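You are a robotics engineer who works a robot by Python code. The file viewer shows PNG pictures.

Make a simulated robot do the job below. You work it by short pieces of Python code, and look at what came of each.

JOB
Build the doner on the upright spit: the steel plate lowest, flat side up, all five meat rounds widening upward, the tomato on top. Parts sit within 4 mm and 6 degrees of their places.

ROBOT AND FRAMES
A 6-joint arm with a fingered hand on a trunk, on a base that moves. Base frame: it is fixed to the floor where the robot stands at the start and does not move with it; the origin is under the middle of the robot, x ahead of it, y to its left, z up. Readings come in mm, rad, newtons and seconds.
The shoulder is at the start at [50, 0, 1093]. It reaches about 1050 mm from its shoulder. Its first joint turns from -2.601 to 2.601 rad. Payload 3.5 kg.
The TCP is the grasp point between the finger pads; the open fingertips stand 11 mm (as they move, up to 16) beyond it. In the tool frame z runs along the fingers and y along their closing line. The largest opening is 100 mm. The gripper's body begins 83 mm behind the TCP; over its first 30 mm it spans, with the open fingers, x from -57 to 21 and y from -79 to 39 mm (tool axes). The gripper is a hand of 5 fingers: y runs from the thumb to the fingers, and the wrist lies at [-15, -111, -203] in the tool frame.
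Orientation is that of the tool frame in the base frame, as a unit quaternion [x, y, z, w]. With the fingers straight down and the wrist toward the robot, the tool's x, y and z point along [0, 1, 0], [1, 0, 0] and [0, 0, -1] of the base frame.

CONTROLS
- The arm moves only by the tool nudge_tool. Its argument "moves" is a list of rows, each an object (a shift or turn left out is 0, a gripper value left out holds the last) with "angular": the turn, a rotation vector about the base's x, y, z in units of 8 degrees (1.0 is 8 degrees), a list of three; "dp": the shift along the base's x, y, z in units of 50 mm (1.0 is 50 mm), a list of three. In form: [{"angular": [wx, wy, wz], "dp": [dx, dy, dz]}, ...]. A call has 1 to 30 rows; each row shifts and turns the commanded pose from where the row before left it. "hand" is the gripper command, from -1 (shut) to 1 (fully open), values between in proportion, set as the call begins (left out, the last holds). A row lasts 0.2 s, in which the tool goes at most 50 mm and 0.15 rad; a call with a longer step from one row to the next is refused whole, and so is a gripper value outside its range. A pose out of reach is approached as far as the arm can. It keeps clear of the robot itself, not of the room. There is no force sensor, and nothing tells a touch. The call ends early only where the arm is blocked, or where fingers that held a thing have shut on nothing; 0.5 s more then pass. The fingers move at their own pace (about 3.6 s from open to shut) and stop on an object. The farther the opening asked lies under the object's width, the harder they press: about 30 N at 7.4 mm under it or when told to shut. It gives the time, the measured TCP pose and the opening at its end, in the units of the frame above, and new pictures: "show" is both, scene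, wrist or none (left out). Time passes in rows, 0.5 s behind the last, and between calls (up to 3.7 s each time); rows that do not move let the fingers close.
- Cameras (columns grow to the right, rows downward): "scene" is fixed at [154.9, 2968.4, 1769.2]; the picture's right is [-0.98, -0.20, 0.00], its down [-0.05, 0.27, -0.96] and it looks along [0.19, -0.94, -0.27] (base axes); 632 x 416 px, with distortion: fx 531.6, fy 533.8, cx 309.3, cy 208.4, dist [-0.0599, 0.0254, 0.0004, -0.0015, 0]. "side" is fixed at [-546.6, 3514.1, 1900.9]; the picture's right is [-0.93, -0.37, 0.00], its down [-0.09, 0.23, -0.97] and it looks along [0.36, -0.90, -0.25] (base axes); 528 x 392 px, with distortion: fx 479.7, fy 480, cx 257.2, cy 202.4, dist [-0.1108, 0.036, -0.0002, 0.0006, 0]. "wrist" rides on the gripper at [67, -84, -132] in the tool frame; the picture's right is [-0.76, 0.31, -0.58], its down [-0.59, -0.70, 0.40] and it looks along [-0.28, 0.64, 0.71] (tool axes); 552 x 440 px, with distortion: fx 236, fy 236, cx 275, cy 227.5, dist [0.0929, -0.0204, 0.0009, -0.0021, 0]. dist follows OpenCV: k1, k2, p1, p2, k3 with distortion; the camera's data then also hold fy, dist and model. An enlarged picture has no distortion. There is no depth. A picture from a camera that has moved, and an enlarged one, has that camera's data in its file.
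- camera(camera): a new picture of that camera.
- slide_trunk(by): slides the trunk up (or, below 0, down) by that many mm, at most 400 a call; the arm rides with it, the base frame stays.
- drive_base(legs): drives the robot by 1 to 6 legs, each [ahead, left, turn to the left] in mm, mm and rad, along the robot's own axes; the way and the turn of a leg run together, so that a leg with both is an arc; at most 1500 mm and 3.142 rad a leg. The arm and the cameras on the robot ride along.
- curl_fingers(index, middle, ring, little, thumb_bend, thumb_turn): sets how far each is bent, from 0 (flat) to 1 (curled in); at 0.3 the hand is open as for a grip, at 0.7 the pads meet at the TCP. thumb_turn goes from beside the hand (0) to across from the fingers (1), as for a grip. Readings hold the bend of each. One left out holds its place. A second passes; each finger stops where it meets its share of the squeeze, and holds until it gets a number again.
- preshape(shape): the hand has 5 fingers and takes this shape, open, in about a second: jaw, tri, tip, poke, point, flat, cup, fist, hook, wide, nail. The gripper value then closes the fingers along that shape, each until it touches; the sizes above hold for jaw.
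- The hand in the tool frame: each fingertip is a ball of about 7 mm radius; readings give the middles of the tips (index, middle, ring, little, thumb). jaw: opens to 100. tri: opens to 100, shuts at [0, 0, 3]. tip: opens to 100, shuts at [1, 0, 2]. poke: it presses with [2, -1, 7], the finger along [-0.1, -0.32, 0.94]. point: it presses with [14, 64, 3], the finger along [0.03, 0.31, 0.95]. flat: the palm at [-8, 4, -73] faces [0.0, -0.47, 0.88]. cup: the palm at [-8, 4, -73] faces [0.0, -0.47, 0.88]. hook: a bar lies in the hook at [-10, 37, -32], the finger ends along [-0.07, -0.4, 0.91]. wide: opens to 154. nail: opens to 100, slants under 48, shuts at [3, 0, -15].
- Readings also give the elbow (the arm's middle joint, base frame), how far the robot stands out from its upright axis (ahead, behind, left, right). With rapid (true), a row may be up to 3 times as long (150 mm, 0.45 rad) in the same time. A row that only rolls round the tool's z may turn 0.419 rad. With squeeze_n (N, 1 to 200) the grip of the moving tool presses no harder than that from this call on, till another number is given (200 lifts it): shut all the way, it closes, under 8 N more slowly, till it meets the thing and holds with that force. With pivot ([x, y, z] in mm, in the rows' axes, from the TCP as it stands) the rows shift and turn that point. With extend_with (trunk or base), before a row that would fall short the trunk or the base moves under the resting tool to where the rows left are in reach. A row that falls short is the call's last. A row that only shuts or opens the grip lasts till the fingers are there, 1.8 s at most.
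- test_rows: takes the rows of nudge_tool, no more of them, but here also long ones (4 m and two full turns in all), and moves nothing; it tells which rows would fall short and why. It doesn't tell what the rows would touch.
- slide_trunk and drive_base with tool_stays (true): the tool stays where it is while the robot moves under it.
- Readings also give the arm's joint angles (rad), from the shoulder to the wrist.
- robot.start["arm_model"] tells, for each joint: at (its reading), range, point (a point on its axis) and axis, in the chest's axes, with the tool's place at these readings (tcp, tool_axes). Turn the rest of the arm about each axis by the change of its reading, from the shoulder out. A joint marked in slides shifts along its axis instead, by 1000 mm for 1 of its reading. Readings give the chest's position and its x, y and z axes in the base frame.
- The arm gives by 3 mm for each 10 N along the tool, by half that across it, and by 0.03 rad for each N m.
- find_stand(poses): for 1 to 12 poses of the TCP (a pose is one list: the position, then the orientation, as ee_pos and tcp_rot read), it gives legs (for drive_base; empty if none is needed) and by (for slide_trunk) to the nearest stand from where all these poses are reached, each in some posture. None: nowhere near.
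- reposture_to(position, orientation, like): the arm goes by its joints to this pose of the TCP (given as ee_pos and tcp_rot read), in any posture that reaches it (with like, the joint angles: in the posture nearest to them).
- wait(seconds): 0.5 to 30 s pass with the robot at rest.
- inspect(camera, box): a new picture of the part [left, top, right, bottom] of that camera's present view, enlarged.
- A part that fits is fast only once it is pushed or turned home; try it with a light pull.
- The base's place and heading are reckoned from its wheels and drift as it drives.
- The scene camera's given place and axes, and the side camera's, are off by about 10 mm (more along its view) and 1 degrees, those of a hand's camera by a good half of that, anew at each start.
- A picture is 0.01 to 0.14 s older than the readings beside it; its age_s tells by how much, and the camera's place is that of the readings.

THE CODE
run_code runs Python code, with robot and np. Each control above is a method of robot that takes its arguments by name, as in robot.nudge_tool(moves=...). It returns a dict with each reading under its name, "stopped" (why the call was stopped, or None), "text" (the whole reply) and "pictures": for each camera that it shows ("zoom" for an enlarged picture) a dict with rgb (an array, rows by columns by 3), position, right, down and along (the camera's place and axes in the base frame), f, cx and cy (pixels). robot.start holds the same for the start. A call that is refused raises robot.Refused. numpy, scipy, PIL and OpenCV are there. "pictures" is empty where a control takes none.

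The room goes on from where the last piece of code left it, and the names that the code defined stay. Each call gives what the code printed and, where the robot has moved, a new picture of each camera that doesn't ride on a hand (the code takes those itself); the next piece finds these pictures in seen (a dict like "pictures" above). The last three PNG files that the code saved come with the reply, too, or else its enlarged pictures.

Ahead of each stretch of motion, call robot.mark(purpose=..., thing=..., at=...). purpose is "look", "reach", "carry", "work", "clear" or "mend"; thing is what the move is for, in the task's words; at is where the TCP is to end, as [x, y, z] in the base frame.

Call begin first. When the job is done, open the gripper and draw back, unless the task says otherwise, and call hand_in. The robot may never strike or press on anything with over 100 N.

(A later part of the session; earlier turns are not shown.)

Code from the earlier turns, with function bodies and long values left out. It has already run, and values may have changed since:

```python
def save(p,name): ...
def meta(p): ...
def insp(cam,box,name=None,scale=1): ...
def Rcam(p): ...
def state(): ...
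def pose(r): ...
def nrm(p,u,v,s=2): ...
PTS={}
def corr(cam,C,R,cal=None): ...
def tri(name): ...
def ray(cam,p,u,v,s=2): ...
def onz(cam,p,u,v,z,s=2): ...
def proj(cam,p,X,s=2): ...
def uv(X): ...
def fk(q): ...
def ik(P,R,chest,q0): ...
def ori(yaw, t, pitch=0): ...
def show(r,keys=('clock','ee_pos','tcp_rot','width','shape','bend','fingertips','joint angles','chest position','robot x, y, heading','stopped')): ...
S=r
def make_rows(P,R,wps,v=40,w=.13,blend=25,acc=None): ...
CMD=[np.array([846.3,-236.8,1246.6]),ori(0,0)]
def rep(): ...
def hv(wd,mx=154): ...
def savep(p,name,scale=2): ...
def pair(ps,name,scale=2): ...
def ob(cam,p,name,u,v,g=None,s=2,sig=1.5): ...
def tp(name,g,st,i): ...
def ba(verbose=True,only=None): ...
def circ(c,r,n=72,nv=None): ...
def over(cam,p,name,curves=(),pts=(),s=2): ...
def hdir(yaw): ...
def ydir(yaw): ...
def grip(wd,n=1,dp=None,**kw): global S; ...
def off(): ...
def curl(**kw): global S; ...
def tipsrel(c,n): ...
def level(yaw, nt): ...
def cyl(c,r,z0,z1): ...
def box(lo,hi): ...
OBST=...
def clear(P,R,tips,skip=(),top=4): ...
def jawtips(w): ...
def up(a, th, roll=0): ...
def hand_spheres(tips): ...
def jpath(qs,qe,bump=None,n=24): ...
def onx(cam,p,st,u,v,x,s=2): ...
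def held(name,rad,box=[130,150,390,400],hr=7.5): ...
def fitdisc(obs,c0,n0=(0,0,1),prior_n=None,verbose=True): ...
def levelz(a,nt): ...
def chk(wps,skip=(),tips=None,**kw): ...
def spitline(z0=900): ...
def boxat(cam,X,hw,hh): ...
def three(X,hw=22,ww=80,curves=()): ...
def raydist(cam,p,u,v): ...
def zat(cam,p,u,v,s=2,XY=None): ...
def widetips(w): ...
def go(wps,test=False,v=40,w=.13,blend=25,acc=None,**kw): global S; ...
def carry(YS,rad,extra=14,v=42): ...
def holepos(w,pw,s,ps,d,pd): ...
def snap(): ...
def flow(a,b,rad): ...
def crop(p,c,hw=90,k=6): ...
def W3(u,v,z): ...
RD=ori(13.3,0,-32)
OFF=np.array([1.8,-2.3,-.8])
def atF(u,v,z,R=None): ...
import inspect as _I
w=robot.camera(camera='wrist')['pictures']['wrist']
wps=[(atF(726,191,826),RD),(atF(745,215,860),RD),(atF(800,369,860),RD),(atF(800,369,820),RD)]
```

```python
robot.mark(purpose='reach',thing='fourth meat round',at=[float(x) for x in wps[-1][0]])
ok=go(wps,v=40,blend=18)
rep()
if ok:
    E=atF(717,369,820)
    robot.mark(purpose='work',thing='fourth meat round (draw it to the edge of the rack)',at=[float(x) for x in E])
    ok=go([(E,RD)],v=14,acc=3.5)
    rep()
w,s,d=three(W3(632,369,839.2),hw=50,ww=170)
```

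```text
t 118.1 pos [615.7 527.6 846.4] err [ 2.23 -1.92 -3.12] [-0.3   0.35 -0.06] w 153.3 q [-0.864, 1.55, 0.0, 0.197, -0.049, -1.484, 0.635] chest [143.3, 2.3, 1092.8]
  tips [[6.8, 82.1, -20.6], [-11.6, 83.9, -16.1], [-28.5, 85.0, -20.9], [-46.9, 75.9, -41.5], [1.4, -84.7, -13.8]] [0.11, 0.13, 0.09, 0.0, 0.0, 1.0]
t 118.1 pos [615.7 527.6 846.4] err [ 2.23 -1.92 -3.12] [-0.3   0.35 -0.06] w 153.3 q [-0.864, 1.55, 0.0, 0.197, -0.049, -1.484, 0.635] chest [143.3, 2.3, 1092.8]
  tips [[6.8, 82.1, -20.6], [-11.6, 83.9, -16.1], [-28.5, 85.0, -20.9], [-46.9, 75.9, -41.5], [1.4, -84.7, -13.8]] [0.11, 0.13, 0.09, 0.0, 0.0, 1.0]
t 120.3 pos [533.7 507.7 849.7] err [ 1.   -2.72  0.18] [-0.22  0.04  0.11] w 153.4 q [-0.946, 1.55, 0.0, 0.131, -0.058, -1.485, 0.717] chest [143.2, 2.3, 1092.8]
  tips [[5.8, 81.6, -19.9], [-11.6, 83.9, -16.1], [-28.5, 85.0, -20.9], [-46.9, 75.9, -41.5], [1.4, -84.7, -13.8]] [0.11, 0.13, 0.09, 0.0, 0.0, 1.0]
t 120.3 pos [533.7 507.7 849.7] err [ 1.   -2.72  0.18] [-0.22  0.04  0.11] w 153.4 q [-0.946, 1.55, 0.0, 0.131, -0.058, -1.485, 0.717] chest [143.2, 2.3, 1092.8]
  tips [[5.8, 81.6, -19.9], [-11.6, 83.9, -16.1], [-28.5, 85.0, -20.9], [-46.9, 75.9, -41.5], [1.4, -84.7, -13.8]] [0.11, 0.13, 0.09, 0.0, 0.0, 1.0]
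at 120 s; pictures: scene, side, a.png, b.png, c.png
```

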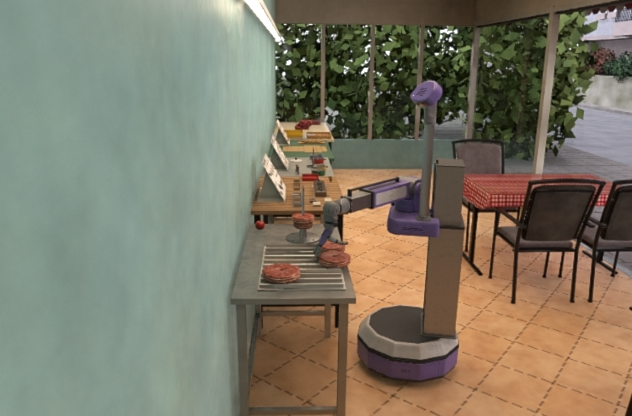

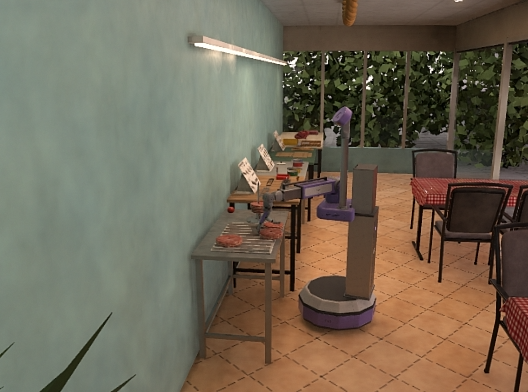

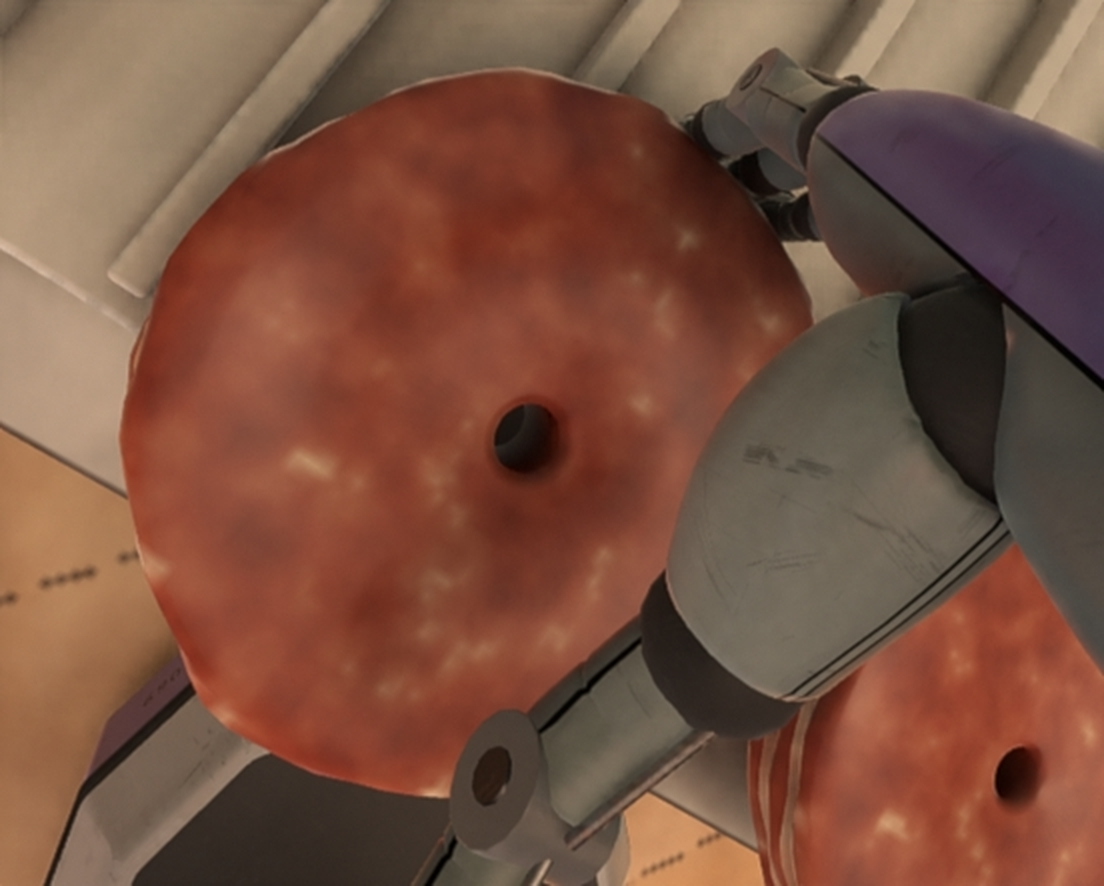

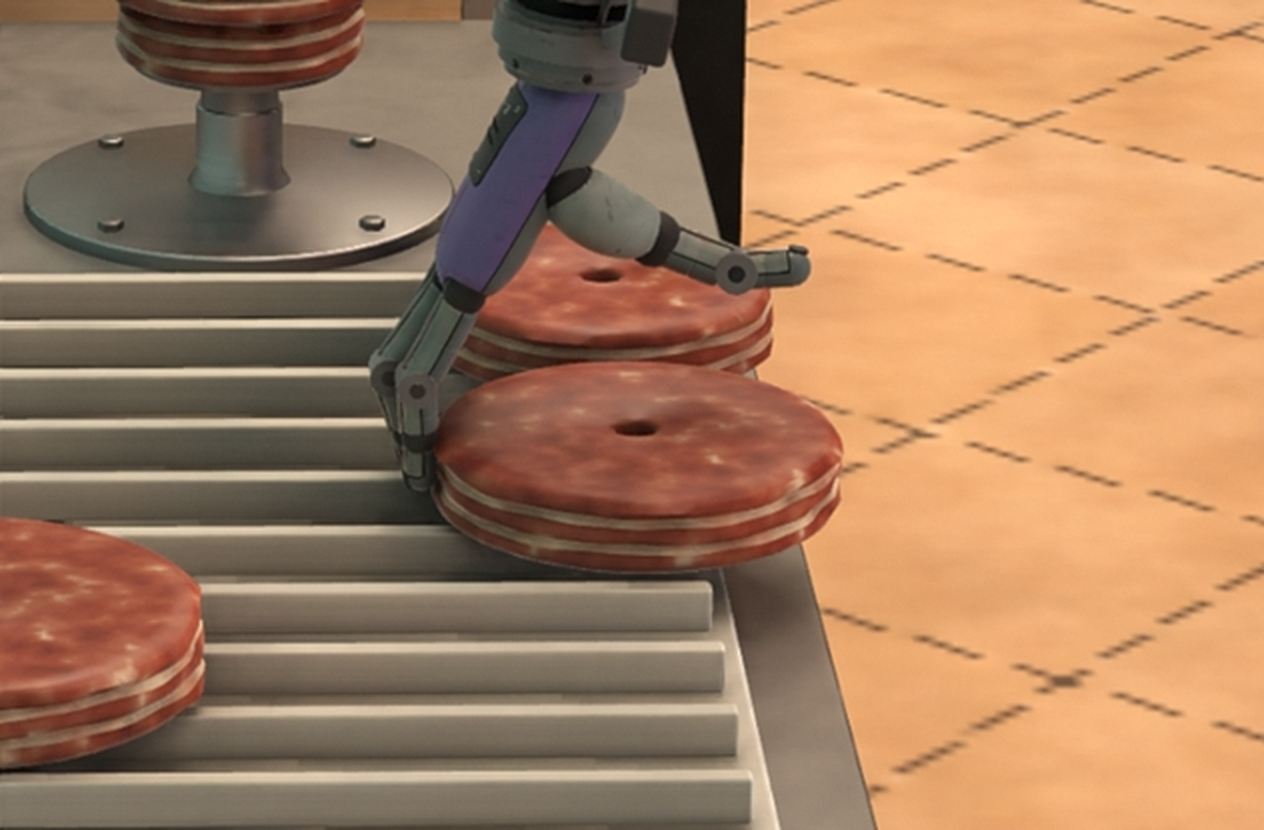

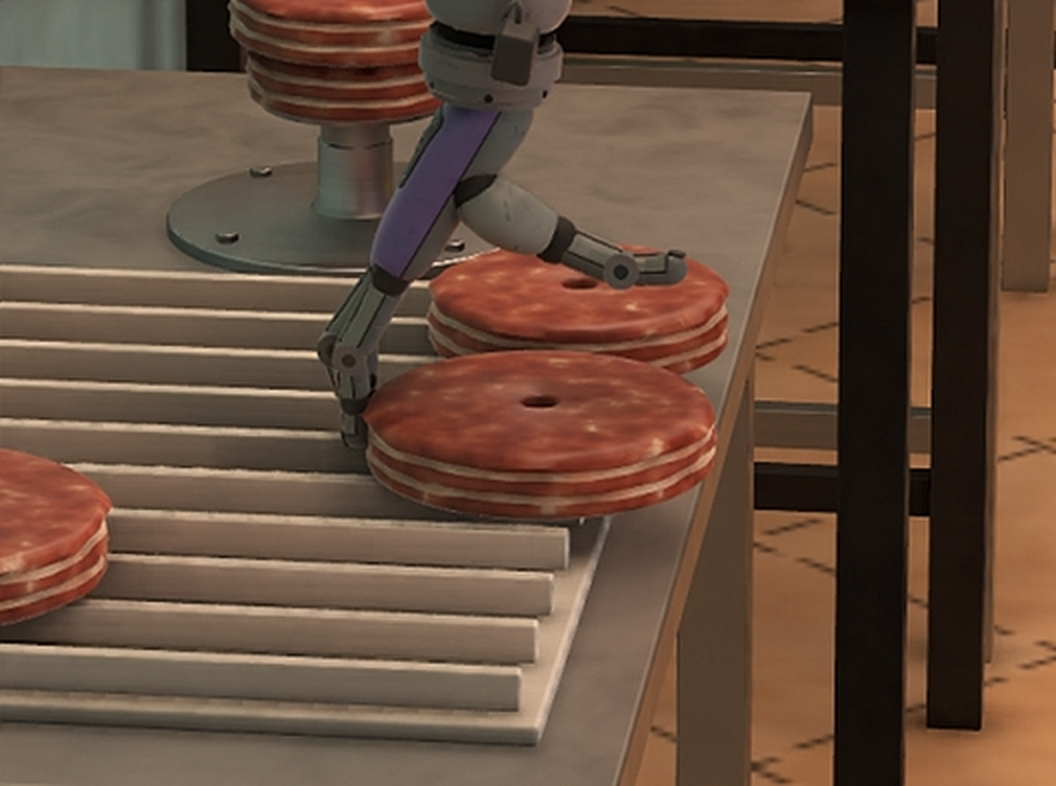

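```python
print(holepos(w,(526,437),s,(635,428),d,(540,402)))
print('m4',uv(onz('wrist',w,526,437,839.2)))
print('m3',uv(onz('wrist',w,1018,774,839.2)))
print('rib end',uv(onz('wrist',w,108,271,808)),uv(onz('wrist',w,137,291,808)))
print(robot.start['arm_model'])
```

```text
hole [528.18 512.06 839.64] rel spit [-250.15  407.02 -255.31] tool [ 5.55  1.65 10.83]
[528.18 512.06 839.64]
m4 [632.58 376.79 839.2 ]
m3 [633.79 193.05 839.2 ]
rib end [610.21 468.11 808.  ] [609.99 460.88 808.  ]
{'at': [0.43459, 2.10836, 0.0, 0.21677, 0.25656, -1.51093, -0.37071], 'range': [[-2.56563, 2.56563], [0.66323, 2.40855], [0.0, 0.0], [0.0, 0.33161], [-2.86234, 2.86234], [-2.00713, 2.00713], [-3.00197, 3.00197]], 'point': [[49.3, -0.1, -129.6], [49.2, -0.1, 0.4], [329.5, -130.3, 184.9], [513.8, -216.0, 306.3], [513.8, -216.0, 306.3], [591.7, -252.1, 357.5], [630.9, -252.1, 305.7]], 'axis': [[0.0008, 0.0001, -1.0], [-0.4211, -0.907, -0.0004], [0.0, 0.0, 0.0], [0.7787, -0.3617, 0.5127], [0.7787, -0.3617, 0.5127], [-0.2892, -0.932, -0.2183], [0.6024, 0.0, -0.7982]], 'slides': [False, False, False, True, False, False, False], 'tcp': [703.1, -237.1, 154.7], 'tool_axes': [[0.0001, 1.0, 0.0001], [1.0, -0.0001, 0.0007], [0.0007, 0.0001, -1.0]]}
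at 120 s; pictures: none, as the robot has not moved
```

```python
OBST['m4']=cyl(W3(632.5,376.5,839),81,808,840)
R5=ori(22,0,0)
IX=np.array([6,32,4.])
def atI(u,v,z,R=None):
    R=R5 if R is None else R
    return W3(u,v,z)-R@IX-OFF
print(OFF, uv(PTS['m5']))
wps=[(atF(735,369,828),RD),(atF(765,395,872),RD),(atI(893.5,552,866),R5)]
chk(wps,skip=('m4',),v=40,blend=18)
go(wps,test=True,v=40,blend=18)
wp2=wps+[(atI(893.5,552,835),R5),(atI(630,562,835),R5)]
chk(wp2,skip=(),v=40,blend=2)
go(wp2,test=True,v=40,blend=2)
```

```text
[ 1.8 -2.3 -0.8] [893.53 552.05 839.27]
10 rows; q end [-1.01  1.55  0.    0.31 -0.42 -1.04  0.75] margins [1.56 0.79 0.02 2.44 0.47 2.26] [(7.4, 'rib5', 'ring'), (15.1, 'rib6', 'index'), (23.5, 'rackbase', 'middle'), (32.4, 'table', 'middle'), (32.9, 'm5', 'middle')]
10 NOT MOVED every row is in reach
fingertips at the last pose, as now bent (base frame): [[789.0, 762.0, 889.0], [797.0, 747.0, 885.0], [804.0, 731.0, 889.0], [803.0, 710.0, 911.0], [636.0, 695.0, 884.0]]
17 rows; q end [-1.31  1.49  0.    0.16 -0.56 -1.14  1.08] margins [1.25 0.78 0.02 2.3  0.46 1.92] [(-4.6, 'm4', 'index'), (7.4, 'rib5', 'ring'), (9.8, 'm5', 'middle'), (15.1, 'rib6', 'index'), (23.5, 'rackbase', 'middle')]
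17 NOT MOVED every row is in reach
fingertips at the last pose, as now bent (base frame): [[530.0, 711.0, 858.0], [538.0, 696.0, 854.0], [546.0, 680.0, 858.0], [545.0, 659.0, 880.0], [377.0, 644.0, 853.0]]
at 120 s; pictures: scene, side
```

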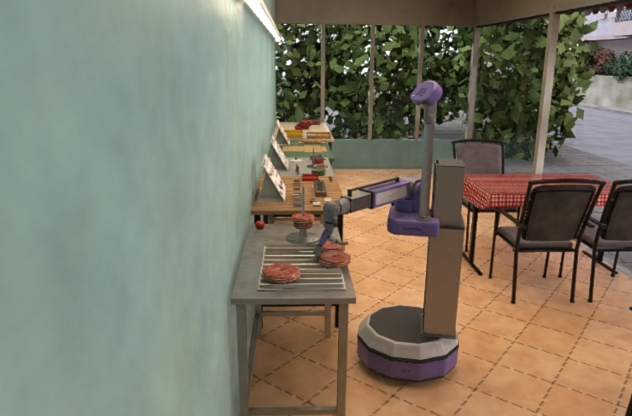

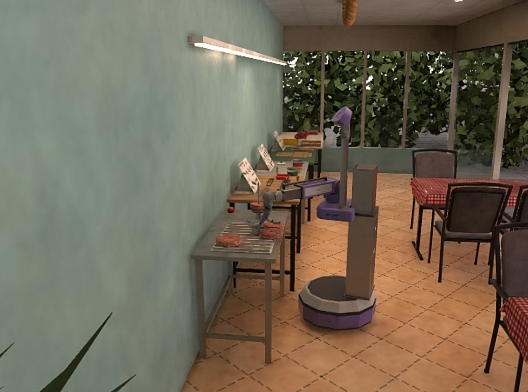

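```python
wps=[(atF(735,369,828),RD),(atF(765,395,872),RD),(atI(893.5,552,860),R5)]
robot.mark(purpose='reach',thing='fifth meat round',at=[float(x) for x in atI(893.5,552,835)])
ok=go(wps,v=40,blend=18)
if ok:
    curl(index=0.5)
print(S['fingertips'])
P,R=pose(S)
tipI=P+R@np.array(S['fingertips'][0]); print(tipI,uv(tipI))
w,s,d=three(PTS['m5']+[0,0,15],hw=30,ww=90,curves=[circ(tipI,7)])
```

```text
t 122.8 pos [714.2 727.1 863.7] err [ 0.91 -0.43 -1.1 ] [-0.22  0.29 -0.08] w 154.0 q [-1.007, 1.539, 0.0, 0.312, -0.417, -1.037, 0.745] chest [143.8, 1.8, 1092.5]
  tips [[7.0, 82.5, -19.8], [-11.6, 83.9, -16.1], [-28.5, 85.0, -20.9], [-46.9, 75.9, -41.5], [1.4, -84.7, -13.8]] [0.11, 0.13, 0.09, 0.0, 0.0, 1.0]
t 124.2 pos [713.8 727.1 863.8] err [ 0.51 -0.43 -1.  ] [-0.28  0.19 -0.08] w 119.2 q [-1.007, 1.539, 0.0, 0.312, -0.419, -1.035, 0.749] chest [143.8, 1.8, 1092.5]
  tips [[7.3, 46.5, 1.5], [-11.6, 83.9, -16.1], [-28.5, 85.0, -20.9], [-46.9, 75.9, -41.5], [-0.1, -85.6, -14.4]] [0.39, 0.13, 0.09, 0.0, 0.0, 1.0]
[[7.3, 46.5, 1.5], [-11.6, 83.9, -16.1], [-28.5, 85.0, -20.9], [-46.9, 75.9, -41.5], [-0.1, -85.6, -14.4]]
[754.21 751.22 862.04] [906.82 557.53 862.04]
at 124 s; pictures: scene, side, a.png, b.png, c.png
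```

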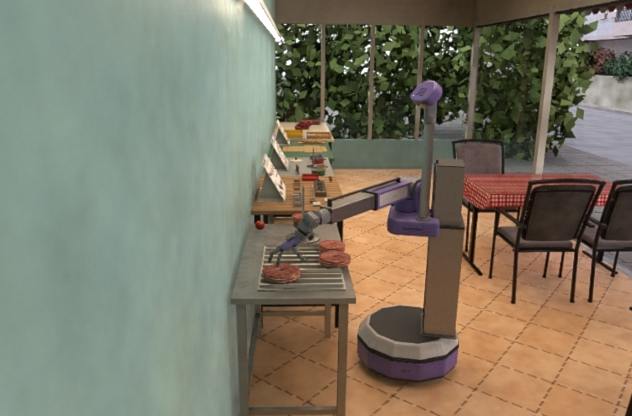

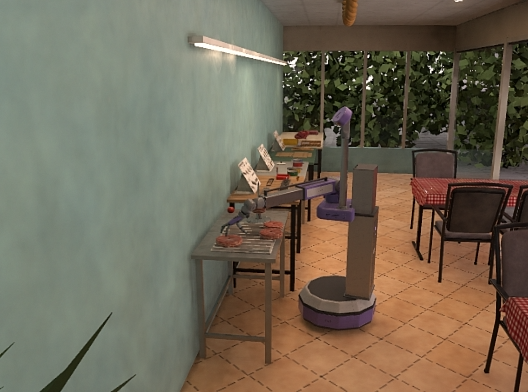

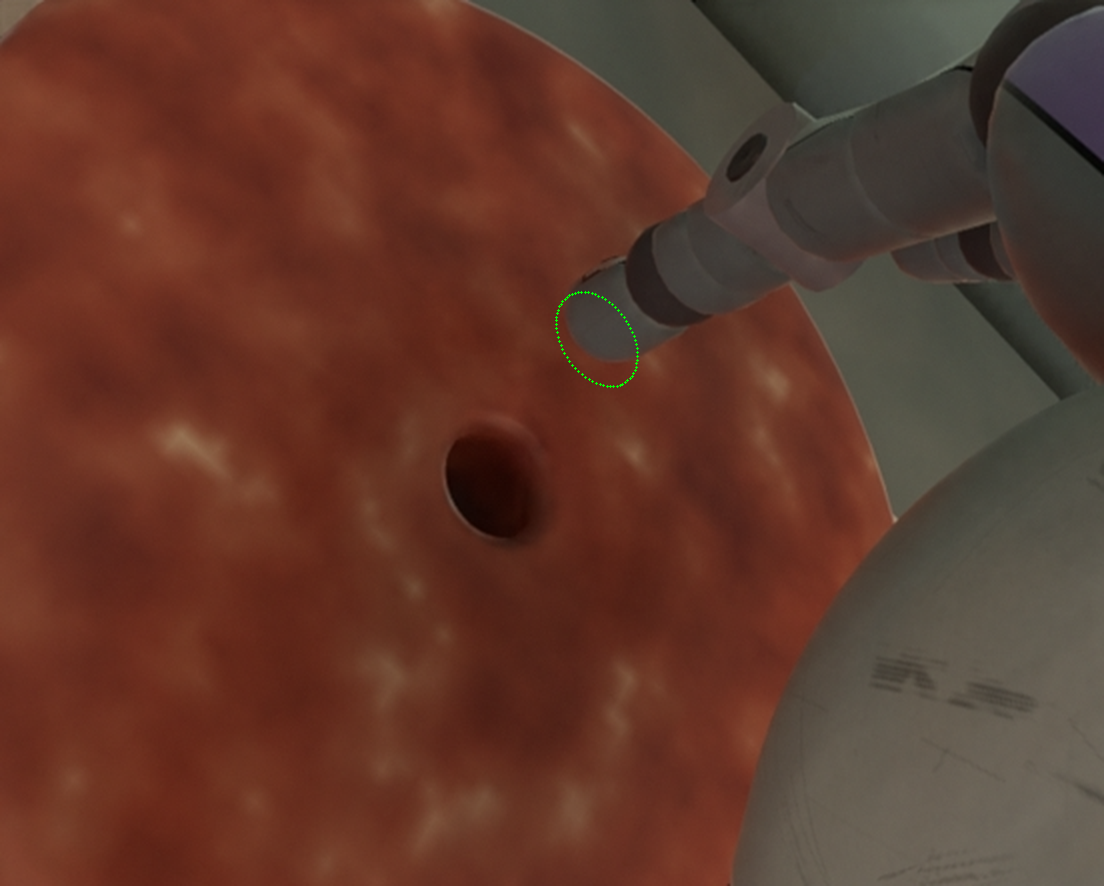

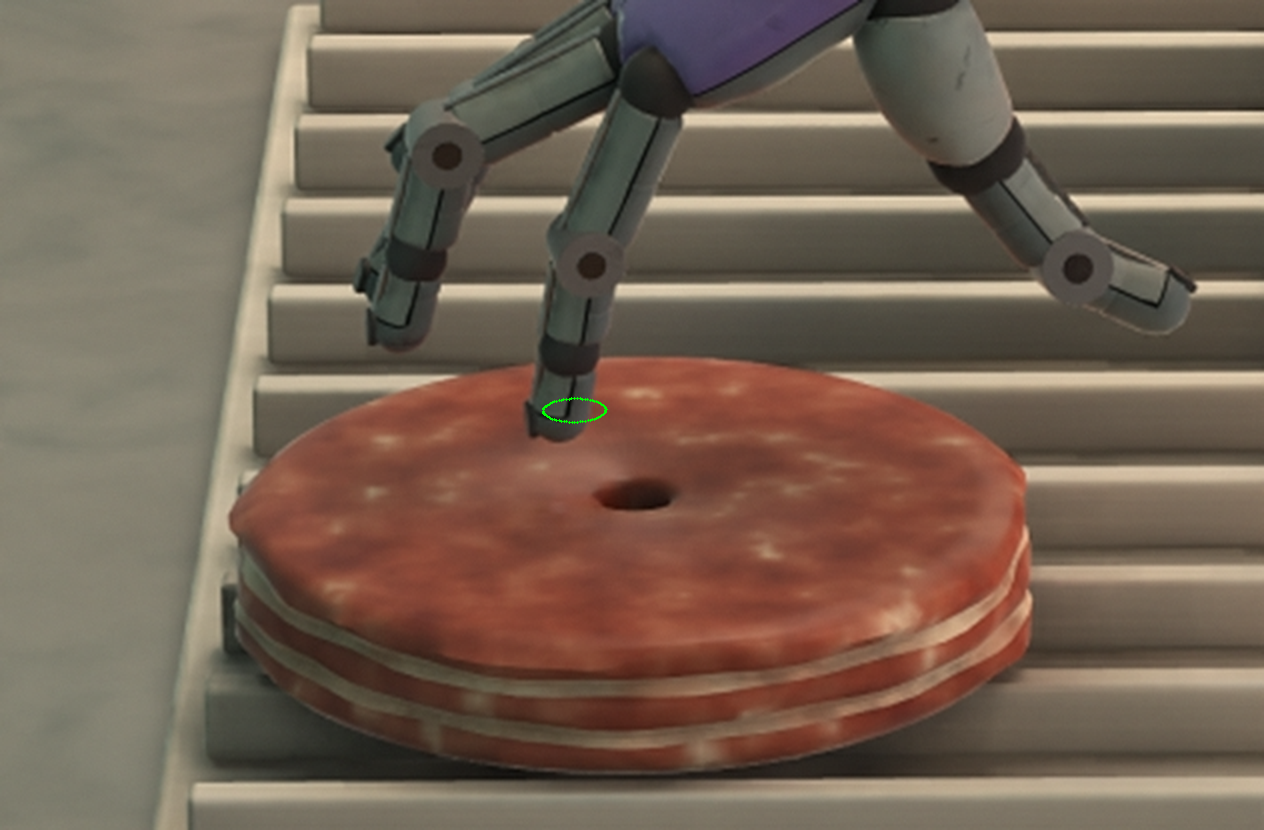

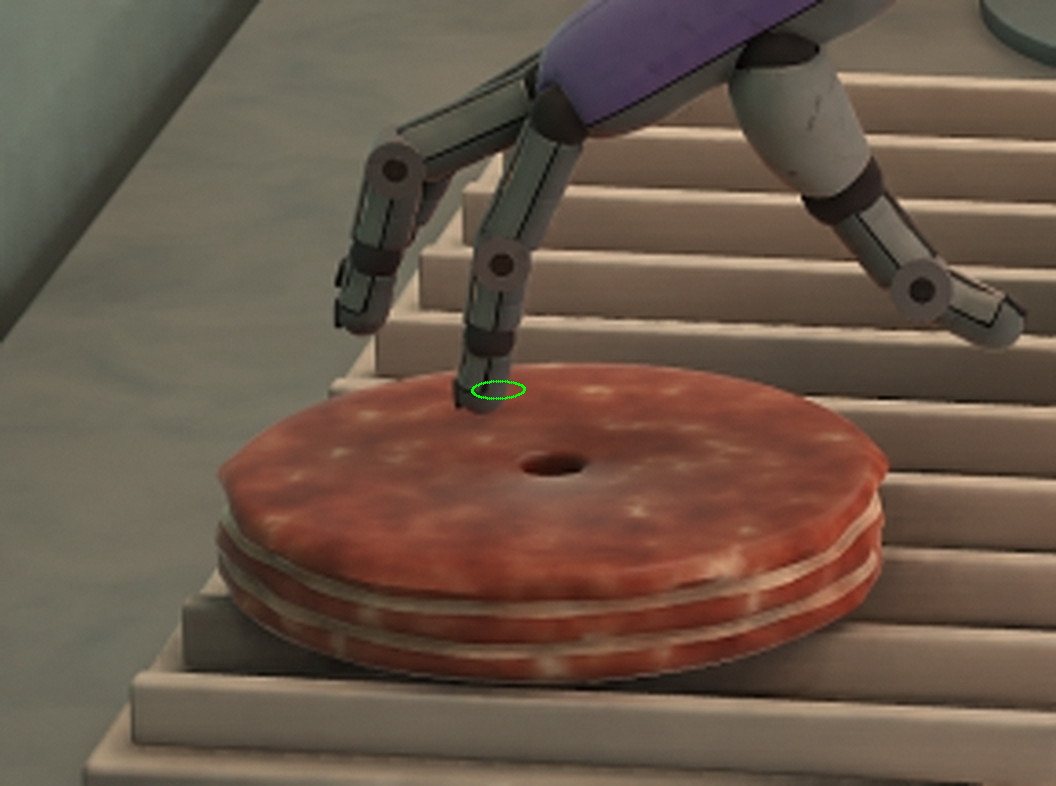

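```python
r=robot.camera(camera='wrist')
print({k:v for k,v in r.items() if k not in('pictures','text')})
if 'fingertips' in r:
    S=r
P,R=pose(S)
tipI=P+R@np.array(S['fingertips'][0]); print(tipI,uv(tipI))
w,s,d=three(PTS['m5']+[0,0,15],hw=22,ww=80,curves=[circ(tipI,7)])
```

```text
{'stopped': None, 'taken': ''}
[754.21 751.22 862.04] [906.82 557.53 862.04]
at 124 s; pictures: a.png, b.png, c.png
```

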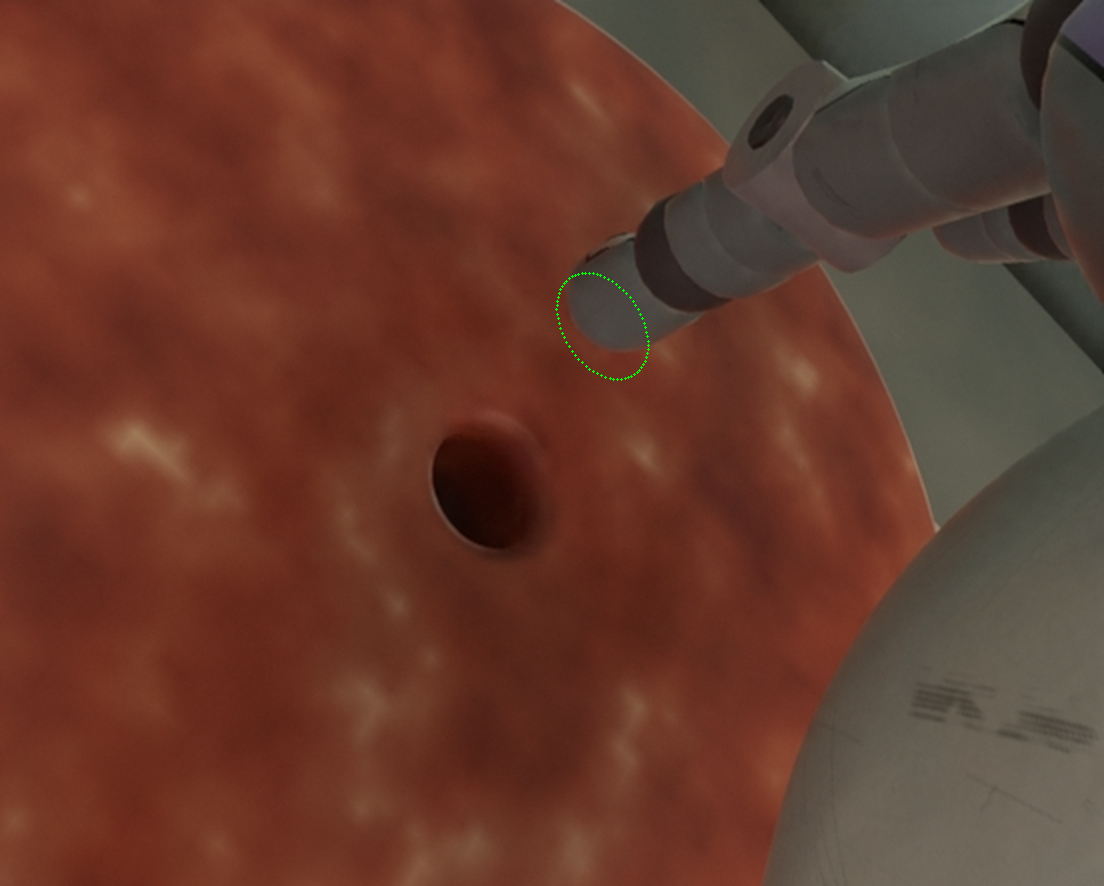

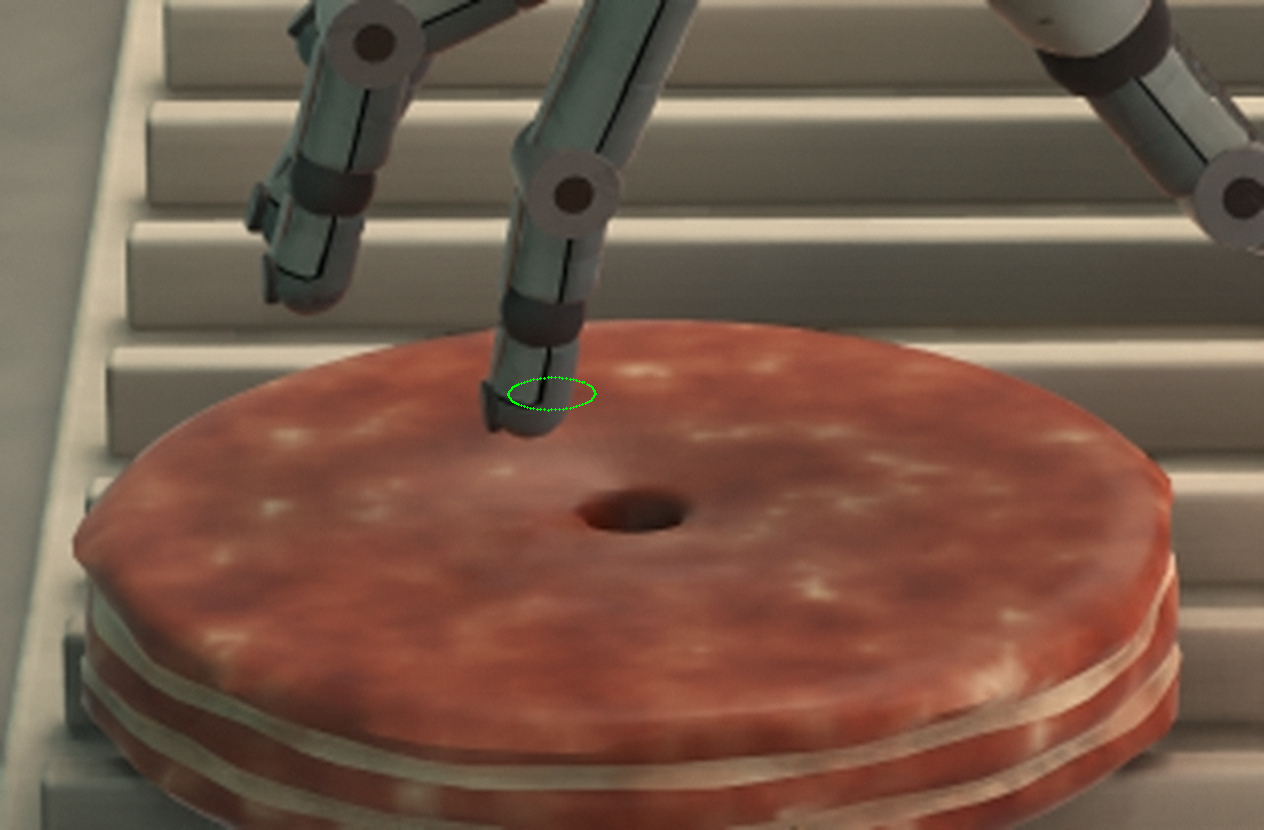

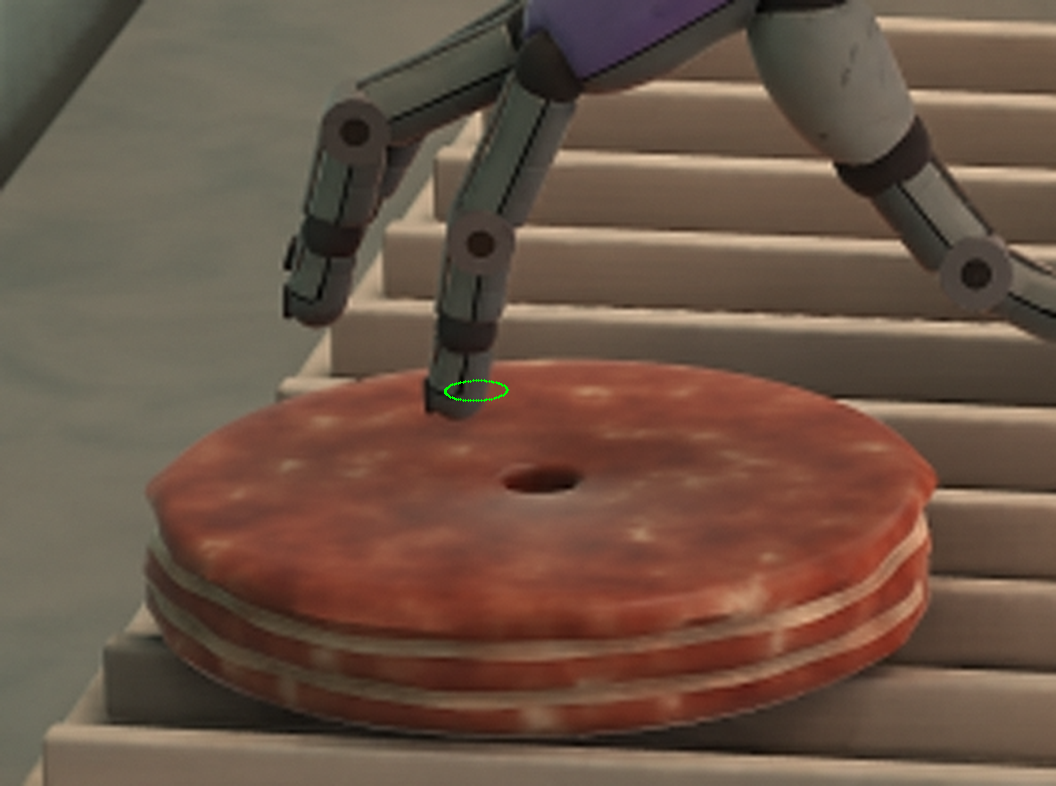

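```python
ok=go([(CMD[0]+[0,0,-8],R5)],v=4,acc=4)
P,R=pose(S)
tipI=P+R@np.array(S['fingertips'][0]); print(tipI,uv(tipI))
w,s,d=three(PTS['m5']+[0,0,15],hw=22,ww=80,curves=[circ(tipI,7)])
```

```text
t 125.1 pos [715.4 727.5 855. ] err [ 2.11 -0.03 -1.8 ] [-0.28  0.19 -0.08] w 104.2 q [-1.005, 1.531, 0.0, 0.312, -0.421, -1.026, 0.752] chest [143.8, 1.8, 1092.5]
  tips [[5.9, 31.8, 4.0], [-11.6, 83.9, -16.1], [-28.5, 85.0, -20.9], [-46.9, 75.9, -41.5], [-0.1, -85.6, -14.4]] [0.5, 0.13, 0.09, 0.0, 0.0, 1.0]
[742.68 744.82 850.82] [894.14 553.95 850.82]
at 125 s; pictures: scene, side, a.png, b.png, c.png
```

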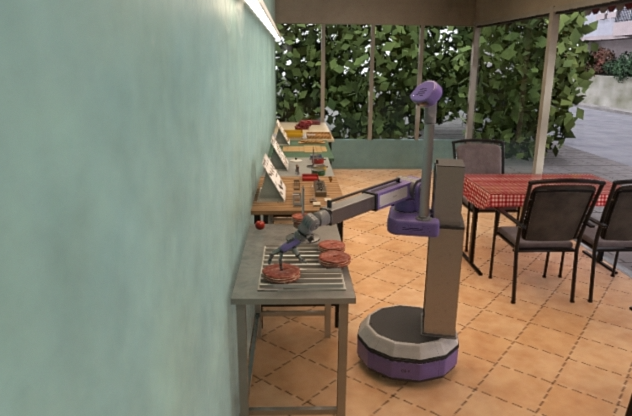

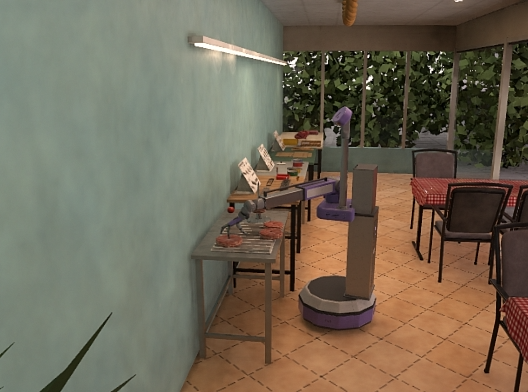

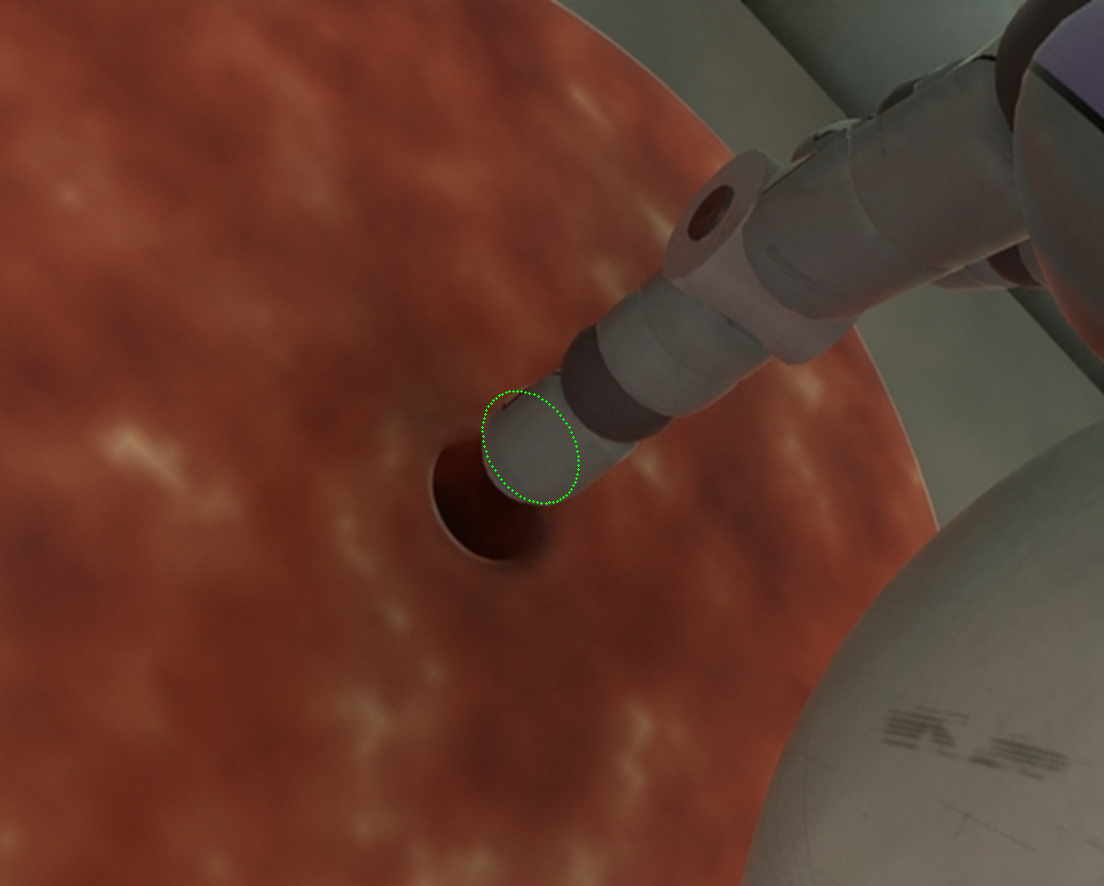

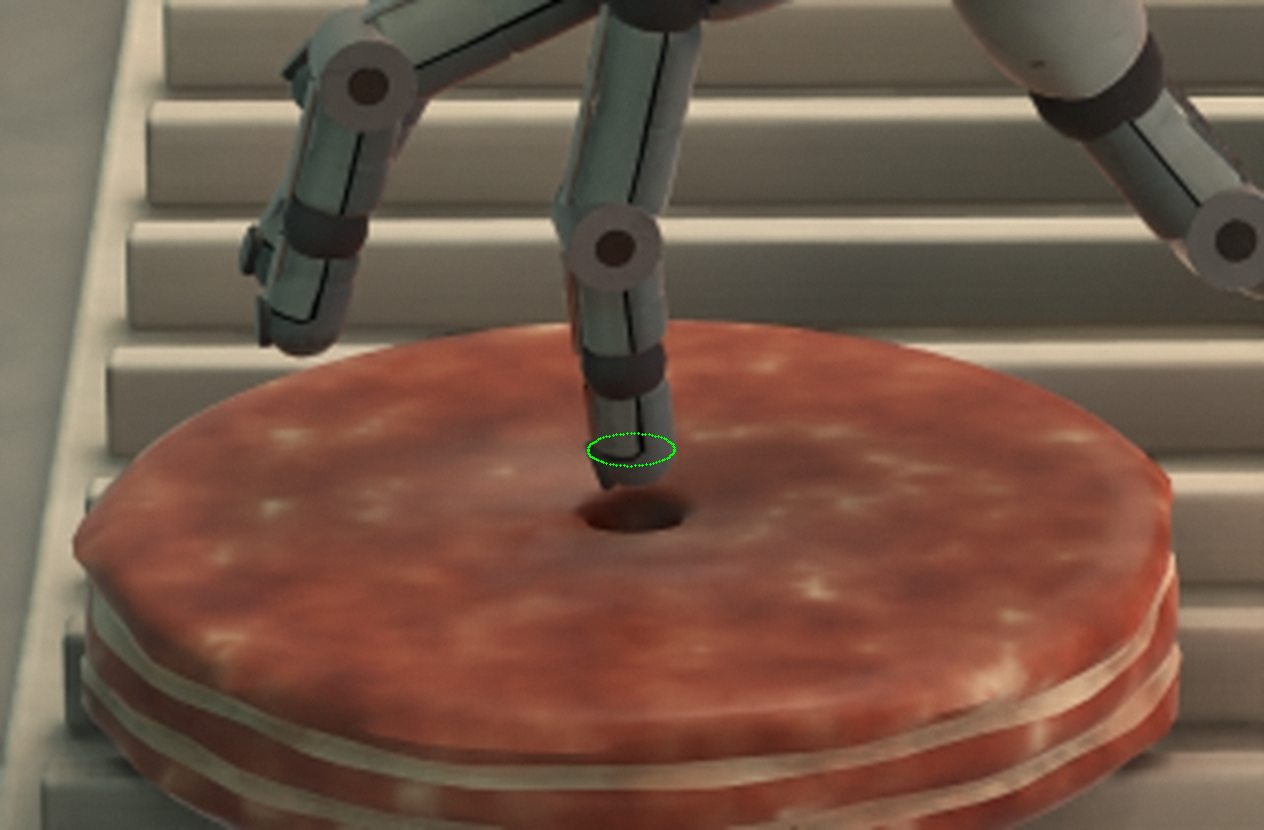

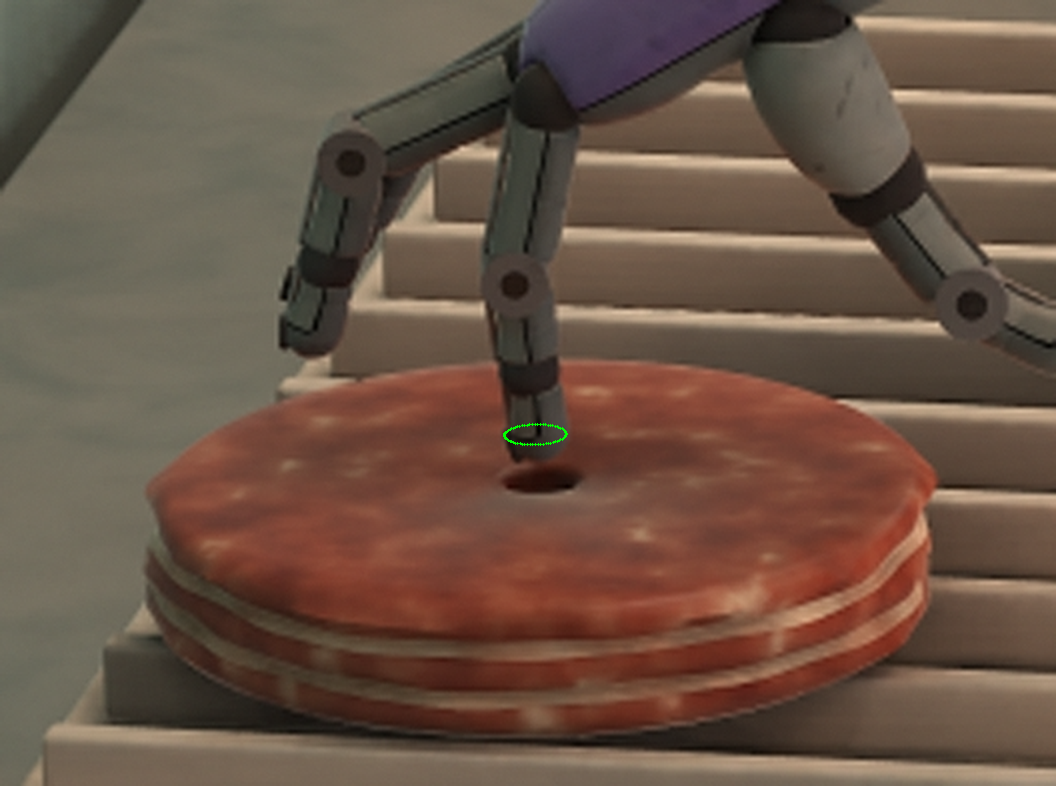

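```python
h=holepos(w,(487,499),s,(634,510),d,(541,480))
t_=holepos(w,(536,450),s,(631,448),d,(536,434))
print(h-t_, h-tipI, onz('wrist',w,487,499,839.2))
```

```text
hole [742.92 742.11 839.09] rel spit [ -35.41  637.07 -255.86] tool [ 3.34 31.06 15.75]
hole [742.89 744.18 850.82] rel spit [ -35.44  639.14 -244.12] tool [ 5.23 31.75  4.  ]
[  0.02  -2.07 -11.74] [  0.23  -2.71 -11.74] [742.65 742.17 839.2 ]
at 125 s; pictures: none, as the robot has not moved
```

```python
ok=go([(CMD[0]+[0,-2,-5],R5),(CMD[0]+[0,-2,-17],R5)],v=4,acc=4,blend=1)
P,R=pose(S)
tipI=P+R@np.array(S['fingertips'][0]); print(tipI,uv(tipI))
w,s,d=three(PTS['m5']+[0,0,15],hw=22,ww=80,curves=[circ(tipI,7)])
```

```text
t 126.6 pos [715.5 722.9 836.9] err [ 2.21 -2.63 -2.9 ] [-0.13  0.22 -0.08] w 105.0 q [-1.004, 1.508, 0.0, 0.311, -0.426, -1.004, 0.761] chest [143.8, 1.8, 1092.5]
  tips [[5.5, 32.3, 4.5], [-11.6, 83.9, -16.1], [-28.5, 85.0, -20.9], [-46.9, 75.9, -41.5], [-0.1, -85.6, -14.4]] [0.49, 0.13, 0.09, 0.0, 0.0, 1.0]
[743.39 740.05 832.25] [893.73 549.14 832.25]
at 127 s; pictures: scene, side, a.png, b.png, c.png
```

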